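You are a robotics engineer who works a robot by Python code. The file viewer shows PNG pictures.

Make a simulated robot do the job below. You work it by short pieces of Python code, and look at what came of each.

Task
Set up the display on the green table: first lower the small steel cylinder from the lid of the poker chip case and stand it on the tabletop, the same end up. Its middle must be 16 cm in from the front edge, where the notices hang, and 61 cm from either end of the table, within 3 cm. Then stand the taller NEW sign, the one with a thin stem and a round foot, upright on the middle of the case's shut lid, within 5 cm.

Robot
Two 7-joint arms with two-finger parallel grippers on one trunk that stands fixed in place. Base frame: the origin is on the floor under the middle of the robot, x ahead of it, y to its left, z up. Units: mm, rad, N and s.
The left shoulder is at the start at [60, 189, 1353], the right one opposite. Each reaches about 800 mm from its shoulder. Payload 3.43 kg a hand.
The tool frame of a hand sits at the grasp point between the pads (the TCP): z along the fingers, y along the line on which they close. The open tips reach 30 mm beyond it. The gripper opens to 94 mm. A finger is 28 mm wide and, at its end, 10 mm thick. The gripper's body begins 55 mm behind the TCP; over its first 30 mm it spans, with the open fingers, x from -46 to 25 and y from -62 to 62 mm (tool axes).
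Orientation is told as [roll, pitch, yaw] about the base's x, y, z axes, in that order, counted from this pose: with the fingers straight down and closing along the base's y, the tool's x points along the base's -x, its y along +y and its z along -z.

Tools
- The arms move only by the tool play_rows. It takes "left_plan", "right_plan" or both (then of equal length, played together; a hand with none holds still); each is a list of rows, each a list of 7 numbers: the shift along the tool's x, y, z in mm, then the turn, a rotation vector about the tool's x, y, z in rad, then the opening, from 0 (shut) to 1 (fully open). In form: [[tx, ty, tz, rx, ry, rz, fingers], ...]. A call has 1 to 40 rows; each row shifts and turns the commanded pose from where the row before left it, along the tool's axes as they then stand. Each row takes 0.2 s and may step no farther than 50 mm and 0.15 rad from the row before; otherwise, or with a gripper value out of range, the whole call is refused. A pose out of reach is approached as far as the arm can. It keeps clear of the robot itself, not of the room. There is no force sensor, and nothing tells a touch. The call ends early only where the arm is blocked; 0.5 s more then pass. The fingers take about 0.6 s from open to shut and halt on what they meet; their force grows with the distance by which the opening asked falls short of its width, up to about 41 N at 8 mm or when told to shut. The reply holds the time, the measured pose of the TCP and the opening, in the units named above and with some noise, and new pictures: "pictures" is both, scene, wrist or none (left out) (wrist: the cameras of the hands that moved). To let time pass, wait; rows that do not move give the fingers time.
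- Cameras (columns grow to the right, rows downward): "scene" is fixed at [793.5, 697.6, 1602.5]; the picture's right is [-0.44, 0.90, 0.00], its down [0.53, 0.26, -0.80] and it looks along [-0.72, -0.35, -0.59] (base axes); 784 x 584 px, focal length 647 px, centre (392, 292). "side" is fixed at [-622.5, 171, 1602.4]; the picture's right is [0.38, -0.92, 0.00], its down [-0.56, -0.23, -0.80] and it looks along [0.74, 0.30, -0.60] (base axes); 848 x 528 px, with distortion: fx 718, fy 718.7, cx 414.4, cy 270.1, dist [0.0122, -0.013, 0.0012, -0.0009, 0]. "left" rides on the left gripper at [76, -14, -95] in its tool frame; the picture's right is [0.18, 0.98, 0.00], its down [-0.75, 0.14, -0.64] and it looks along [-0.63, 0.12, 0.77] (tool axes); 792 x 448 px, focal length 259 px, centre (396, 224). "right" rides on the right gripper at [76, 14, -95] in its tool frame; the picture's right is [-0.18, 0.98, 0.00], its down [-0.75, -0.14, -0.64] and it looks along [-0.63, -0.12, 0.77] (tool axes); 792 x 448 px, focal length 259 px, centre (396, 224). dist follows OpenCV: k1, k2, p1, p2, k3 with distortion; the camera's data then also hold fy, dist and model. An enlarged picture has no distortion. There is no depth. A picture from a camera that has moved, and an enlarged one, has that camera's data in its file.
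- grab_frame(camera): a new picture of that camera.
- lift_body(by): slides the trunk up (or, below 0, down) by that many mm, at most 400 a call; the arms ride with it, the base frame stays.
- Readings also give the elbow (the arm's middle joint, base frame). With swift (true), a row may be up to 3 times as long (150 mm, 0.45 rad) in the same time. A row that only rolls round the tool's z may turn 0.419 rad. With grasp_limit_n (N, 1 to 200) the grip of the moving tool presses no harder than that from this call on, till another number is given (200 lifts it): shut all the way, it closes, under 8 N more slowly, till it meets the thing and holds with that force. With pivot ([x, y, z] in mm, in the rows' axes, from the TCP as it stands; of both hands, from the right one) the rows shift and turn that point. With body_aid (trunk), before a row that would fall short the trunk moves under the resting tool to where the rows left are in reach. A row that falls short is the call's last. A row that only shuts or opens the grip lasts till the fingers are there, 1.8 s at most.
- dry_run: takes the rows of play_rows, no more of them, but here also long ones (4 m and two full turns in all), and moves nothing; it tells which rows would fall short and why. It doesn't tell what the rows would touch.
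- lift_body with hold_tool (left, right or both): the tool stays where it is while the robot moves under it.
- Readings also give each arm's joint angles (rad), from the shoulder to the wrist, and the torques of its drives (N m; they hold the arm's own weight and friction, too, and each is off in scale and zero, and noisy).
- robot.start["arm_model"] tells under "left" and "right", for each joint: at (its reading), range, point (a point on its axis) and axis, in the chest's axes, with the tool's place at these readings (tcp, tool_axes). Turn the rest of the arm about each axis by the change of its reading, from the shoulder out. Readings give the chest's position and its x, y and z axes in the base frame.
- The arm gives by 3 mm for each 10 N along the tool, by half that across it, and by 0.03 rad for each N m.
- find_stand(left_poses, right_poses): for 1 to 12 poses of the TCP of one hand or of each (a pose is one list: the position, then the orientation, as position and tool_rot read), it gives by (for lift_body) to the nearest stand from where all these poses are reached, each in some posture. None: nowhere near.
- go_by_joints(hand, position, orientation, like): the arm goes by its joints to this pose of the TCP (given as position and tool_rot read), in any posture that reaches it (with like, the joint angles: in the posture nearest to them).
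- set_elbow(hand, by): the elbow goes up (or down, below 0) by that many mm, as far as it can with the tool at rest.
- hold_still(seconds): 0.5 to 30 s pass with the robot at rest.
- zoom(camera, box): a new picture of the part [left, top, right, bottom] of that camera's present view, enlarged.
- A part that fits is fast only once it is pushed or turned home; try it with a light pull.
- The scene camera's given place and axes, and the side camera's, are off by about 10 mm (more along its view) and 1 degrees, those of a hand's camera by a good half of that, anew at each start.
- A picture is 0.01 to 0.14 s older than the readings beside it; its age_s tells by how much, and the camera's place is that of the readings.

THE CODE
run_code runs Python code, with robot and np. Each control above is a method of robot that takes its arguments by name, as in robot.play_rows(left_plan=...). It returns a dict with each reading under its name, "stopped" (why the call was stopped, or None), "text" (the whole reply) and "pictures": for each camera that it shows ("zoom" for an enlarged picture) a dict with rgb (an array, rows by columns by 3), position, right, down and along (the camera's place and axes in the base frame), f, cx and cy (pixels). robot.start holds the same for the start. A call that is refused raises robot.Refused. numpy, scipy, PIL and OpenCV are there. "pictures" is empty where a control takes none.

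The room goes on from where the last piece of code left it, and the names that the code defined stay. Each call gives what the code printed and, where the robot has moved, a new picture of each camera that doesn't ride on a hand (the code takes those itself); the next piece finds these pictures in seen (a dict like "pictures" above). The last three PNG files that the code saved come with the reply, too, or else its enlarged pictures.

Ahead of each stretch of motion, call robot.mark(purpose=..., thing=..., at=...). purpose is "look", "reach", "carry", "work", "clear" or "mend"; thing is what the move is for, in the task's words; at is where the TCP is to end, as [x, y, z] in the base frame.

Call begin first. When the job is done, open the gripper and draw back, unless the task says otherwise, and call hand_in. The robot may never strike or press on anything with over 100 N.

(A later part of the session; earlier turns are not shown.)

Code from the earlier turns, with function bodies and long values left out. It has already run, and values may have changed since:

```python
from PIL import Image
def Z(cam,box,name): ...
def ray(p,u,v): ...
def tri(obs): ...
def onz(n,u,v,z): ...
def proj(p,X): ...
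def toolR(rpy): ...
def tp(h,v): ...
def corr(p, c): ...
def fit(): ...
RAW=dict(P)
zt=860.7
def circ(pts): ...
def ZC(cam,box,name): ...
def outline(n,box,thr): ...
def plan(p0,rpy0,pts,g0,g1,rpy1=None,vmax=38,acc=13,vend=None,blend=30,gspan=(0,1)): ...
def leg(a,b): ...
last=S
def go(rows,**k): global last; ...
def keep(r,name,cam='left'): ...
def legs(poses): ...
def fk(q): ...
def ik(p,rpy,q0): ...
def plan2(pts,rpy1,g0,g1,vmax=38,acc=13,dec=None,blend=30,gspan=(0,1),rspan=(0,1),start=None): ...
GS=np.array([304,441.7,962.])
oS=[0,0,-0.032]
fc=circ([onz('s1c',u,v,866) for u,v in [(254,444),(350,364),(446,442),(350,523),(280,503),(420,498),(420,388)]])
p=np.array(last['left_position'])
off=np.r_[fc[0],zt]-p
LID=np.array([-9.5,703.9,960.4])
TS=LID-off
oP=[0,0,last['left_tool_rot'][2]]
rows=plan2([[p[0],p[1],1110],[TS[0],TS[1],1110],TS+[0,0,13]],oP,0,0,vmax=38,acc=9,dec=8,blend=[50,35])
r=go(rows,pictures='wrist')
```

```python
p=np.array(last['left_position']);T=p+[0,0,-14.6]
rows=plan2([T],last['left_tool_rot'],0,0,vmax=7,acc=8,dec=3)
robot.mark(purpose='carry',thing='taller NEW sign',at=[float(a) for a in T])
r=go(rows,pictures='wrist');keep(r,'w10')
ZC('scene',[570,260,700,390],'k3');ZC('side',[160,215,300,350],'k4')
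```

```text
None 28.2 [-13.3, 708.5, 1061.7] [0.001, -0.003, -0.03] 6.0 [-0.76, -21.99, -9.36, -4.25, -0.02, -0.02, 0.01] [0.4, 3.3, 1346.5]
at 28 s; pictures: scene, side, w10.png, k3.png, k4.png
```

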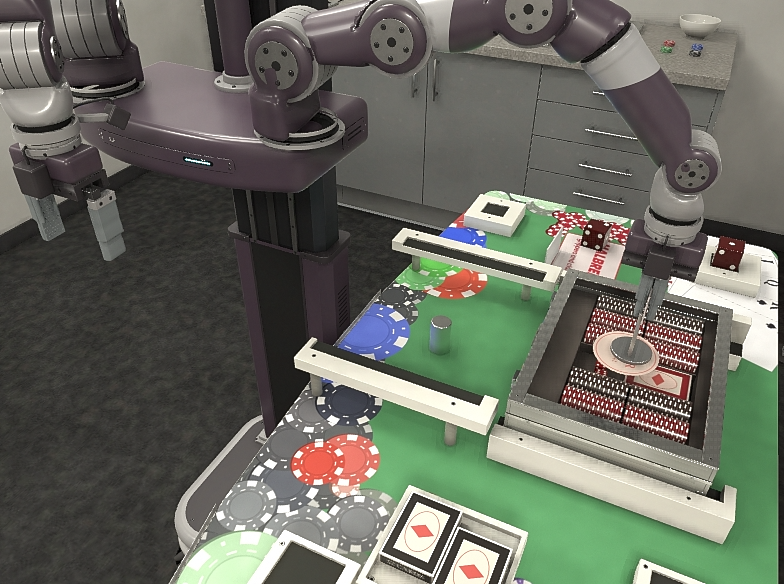

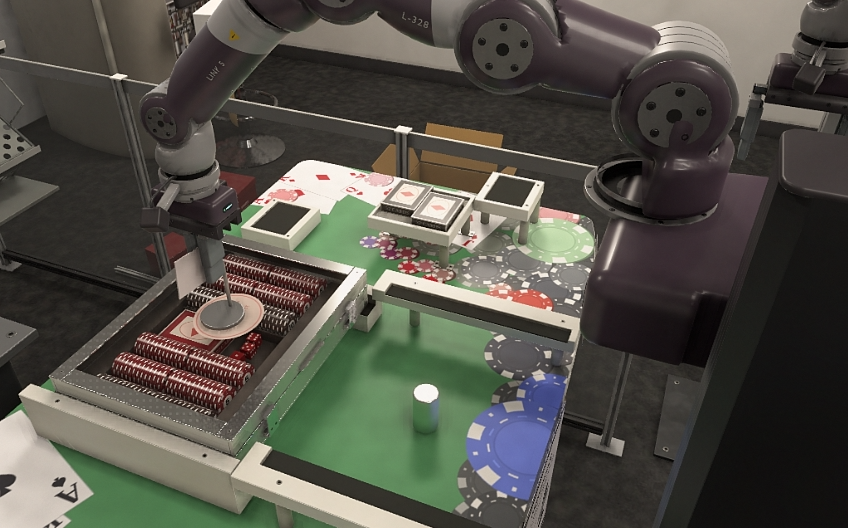

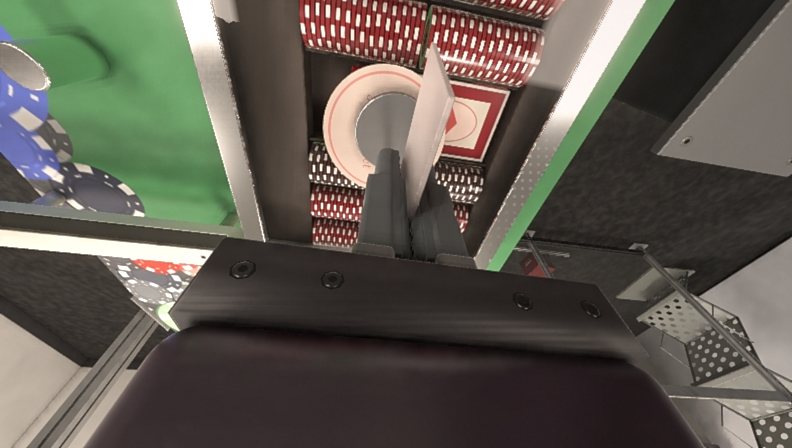

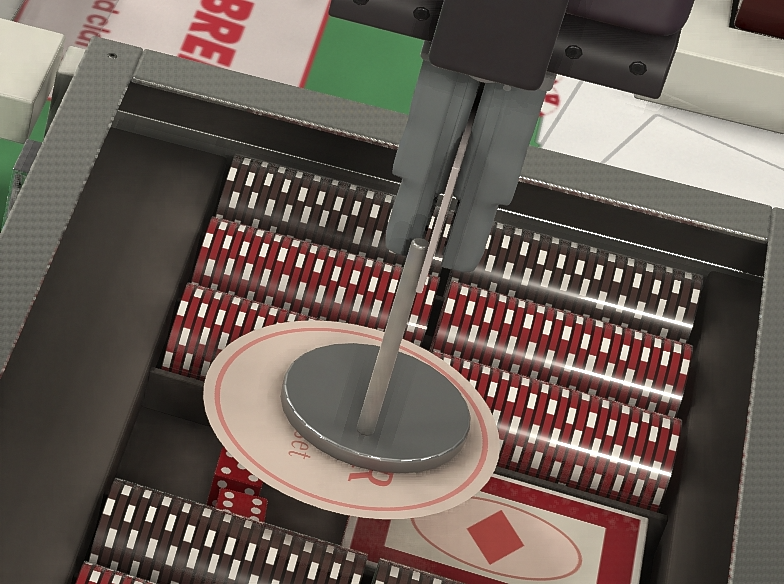

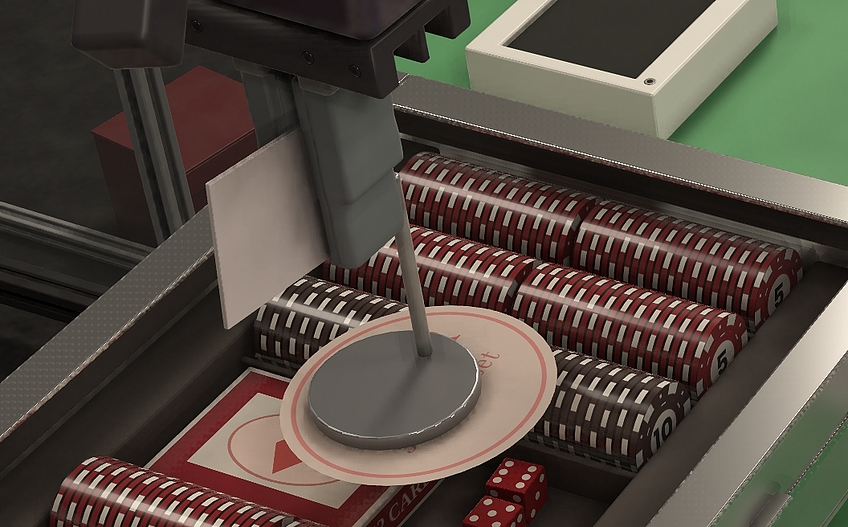

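```python
print(tri([('k3',366,430),('k4',424,352)]))
p=np.array(last['left_position']);T=np.array([0,630,1175.])
rows=[[0,0,0,0,0,0,.5]]+plan2([p+[0,0,105],T],last['left_tool_rot'],.5,1,vmax=36,acc=11,blend=30,gspan=(.15,.9))
print(len(rows),robot.dry_run(left_plan=rows)['text']);print(plan2.X)
robot.mark(purpose='clear',thing='taller NEW sign',at=[float(a) for a in T])
r=go(rows,pictures='wrist');keep(r,'w11')
ZC('scene',[570,260,700,390],'k5');ZC('side',[160,215,300,350],'k6');ZC('side',[390,370,480,450],'k7')
```

```text
(array([ 10.2, 704.7, 966.5]), [0.1, 0.1])
9 every row is in reach
[[ -13.3  708.5 1069. ]
 [ -13.3  708.5 1086.8]
 [ -13.3  708.5 1115. ]
 [ -13.   706.9 1149.1]
 [  -8.9  682.3 1169.4]
 [  -4.2  654.6 1172.4]
 [  -1.2  637.2 1174.2]
 [   0.   630.  1175. ]]
None 30.7 [1.0, 632.0, 1173.9] [0.003, -0.004, -0.028] 94.0 [-0.01, -17.82, -7.98, -3.81, -0.02, 0.13, -0.05] [-0.2, 2.6, 1346.8]
at 31 s; pictures: scene, side, k5.png, k6.png, k7.png
```

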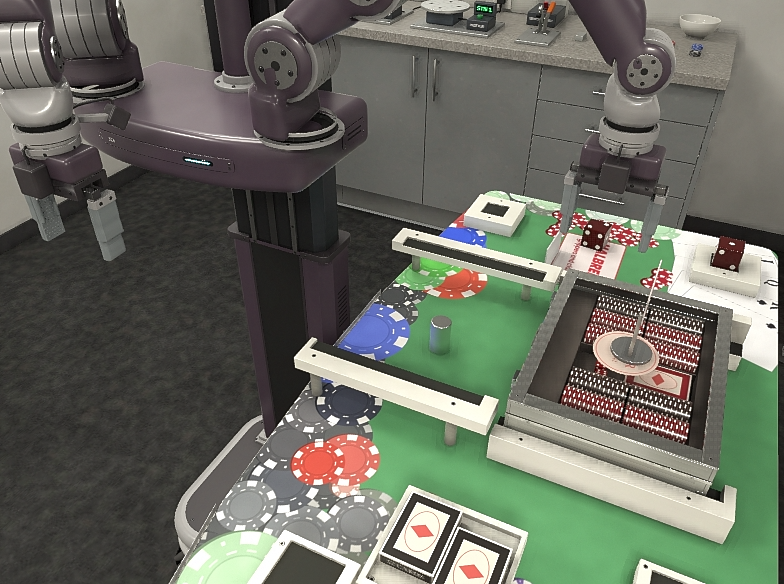

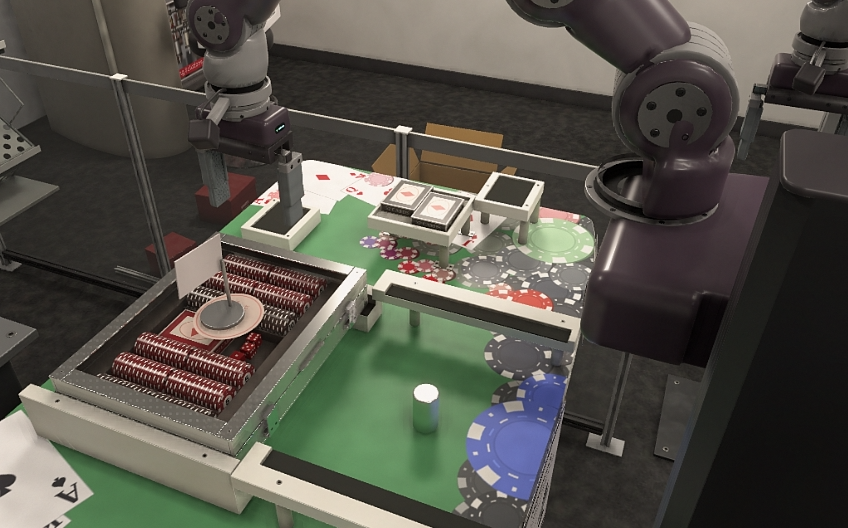

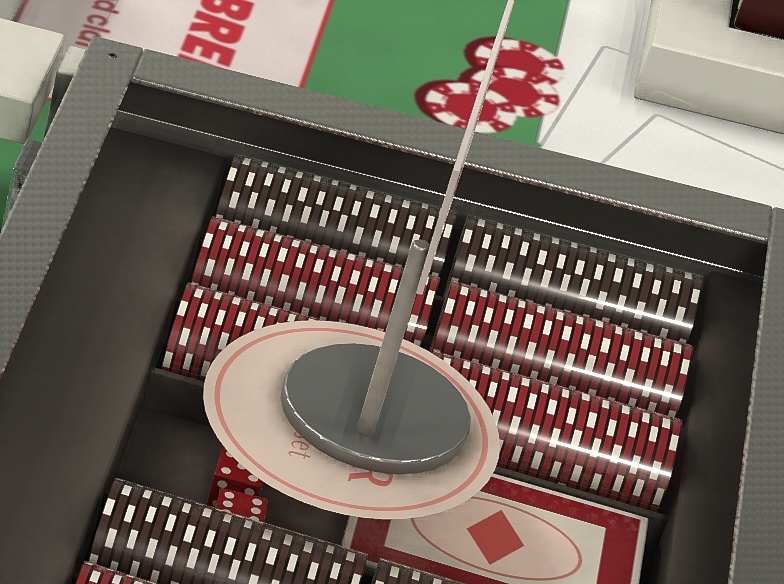

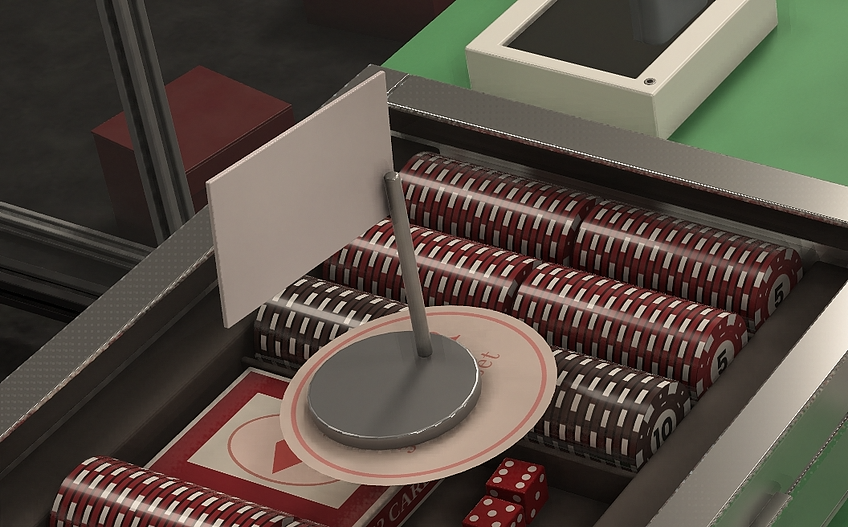

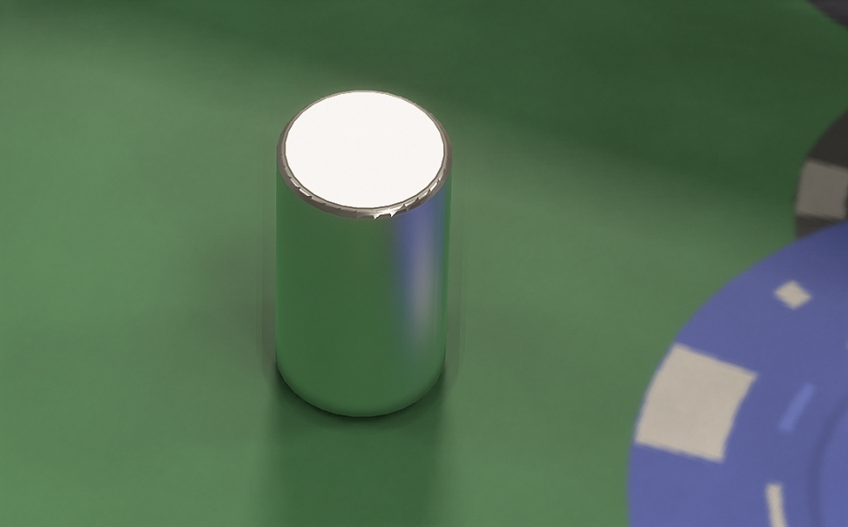

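```python
ZC('scene',[400,285,480,365],'h6')
c=tri([('h6',401,267),('k7',365,150)])[0];print('cylinder',c,'from front',c[1]-245.5,'from ends',611-c[0],c[0]+605.5)
f=circ([onz('k5',u,v,966) for u,v in [(284,388),(360,343),(470,418),(395,460),(315,436),(445,378)]]);print('foot',f,'off middle',np.linalg.norm(f[0]-[-10.9,703.9]))
print('stem',tri([('k5',367,430),('k6',424,352)])[0],tri([('k5',420,244),('k6',392,177)])[0])
ims=[]
for c_ in ('scene','side'):
    a=robot.grab_frame(camera=c_)['pictures'][c_]['rgb'].astype(int);b=RAW[c_]['rgb'].astype(int)
    Image.fromarray(np.clip(np.abs(a-b)*3,0,255).astype(np.uint8)).save('d_'+c_+'.png')
```

```text
cylinder [  3.1 406.1 919.3] from front 160.56114419641233 from ends 607.8887649188495 608.6112350811505
foot (array([ -6.5, 704.9]), np.float64(29.6833356285349)) off middle 4.508076705336162
stem [ 10.2 704.9 966.5] [  10.1  704.1 1044. ]
at 31 s; pictures: h6.png, d_scene.png, d_side.png
```

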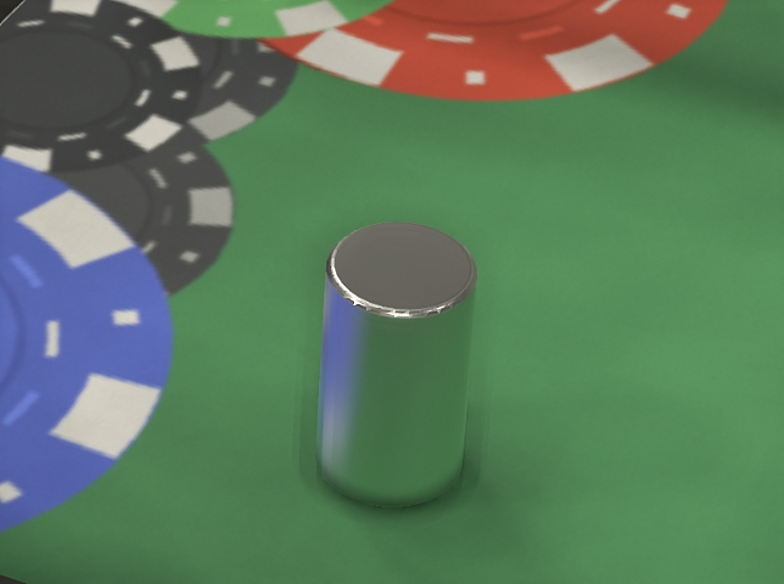

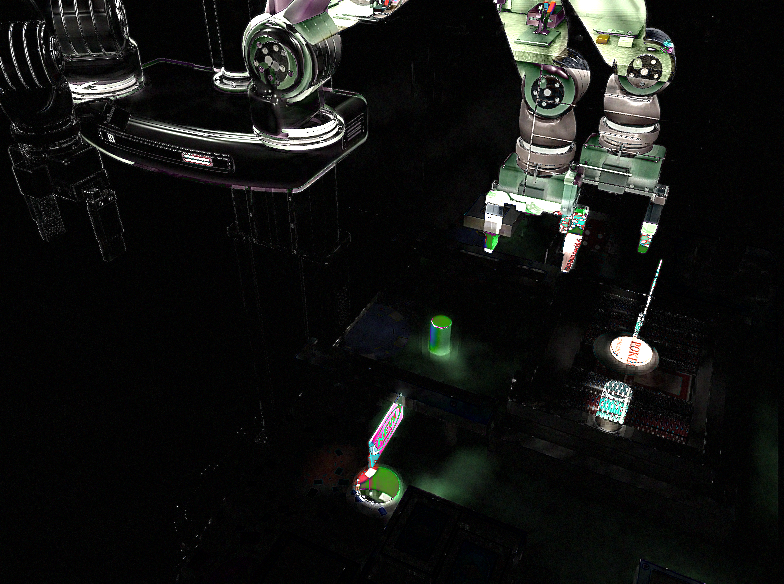

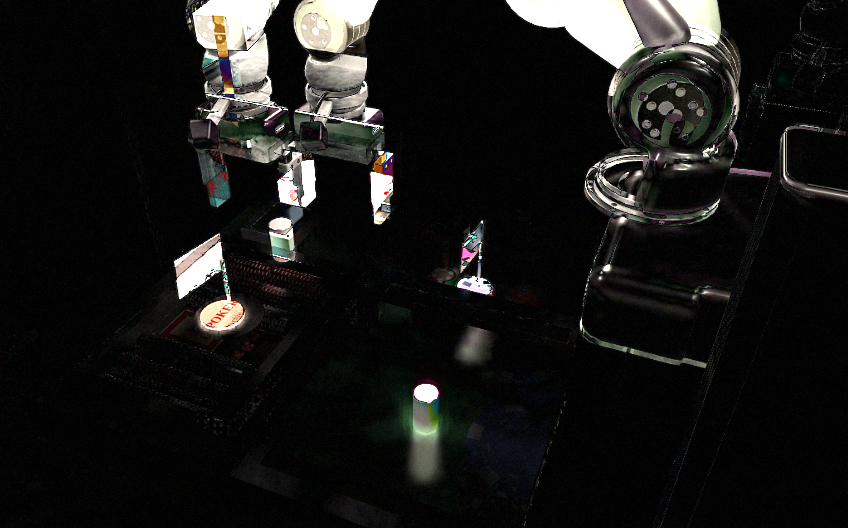

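Request:
hand_in()

```text
Handed in.
```

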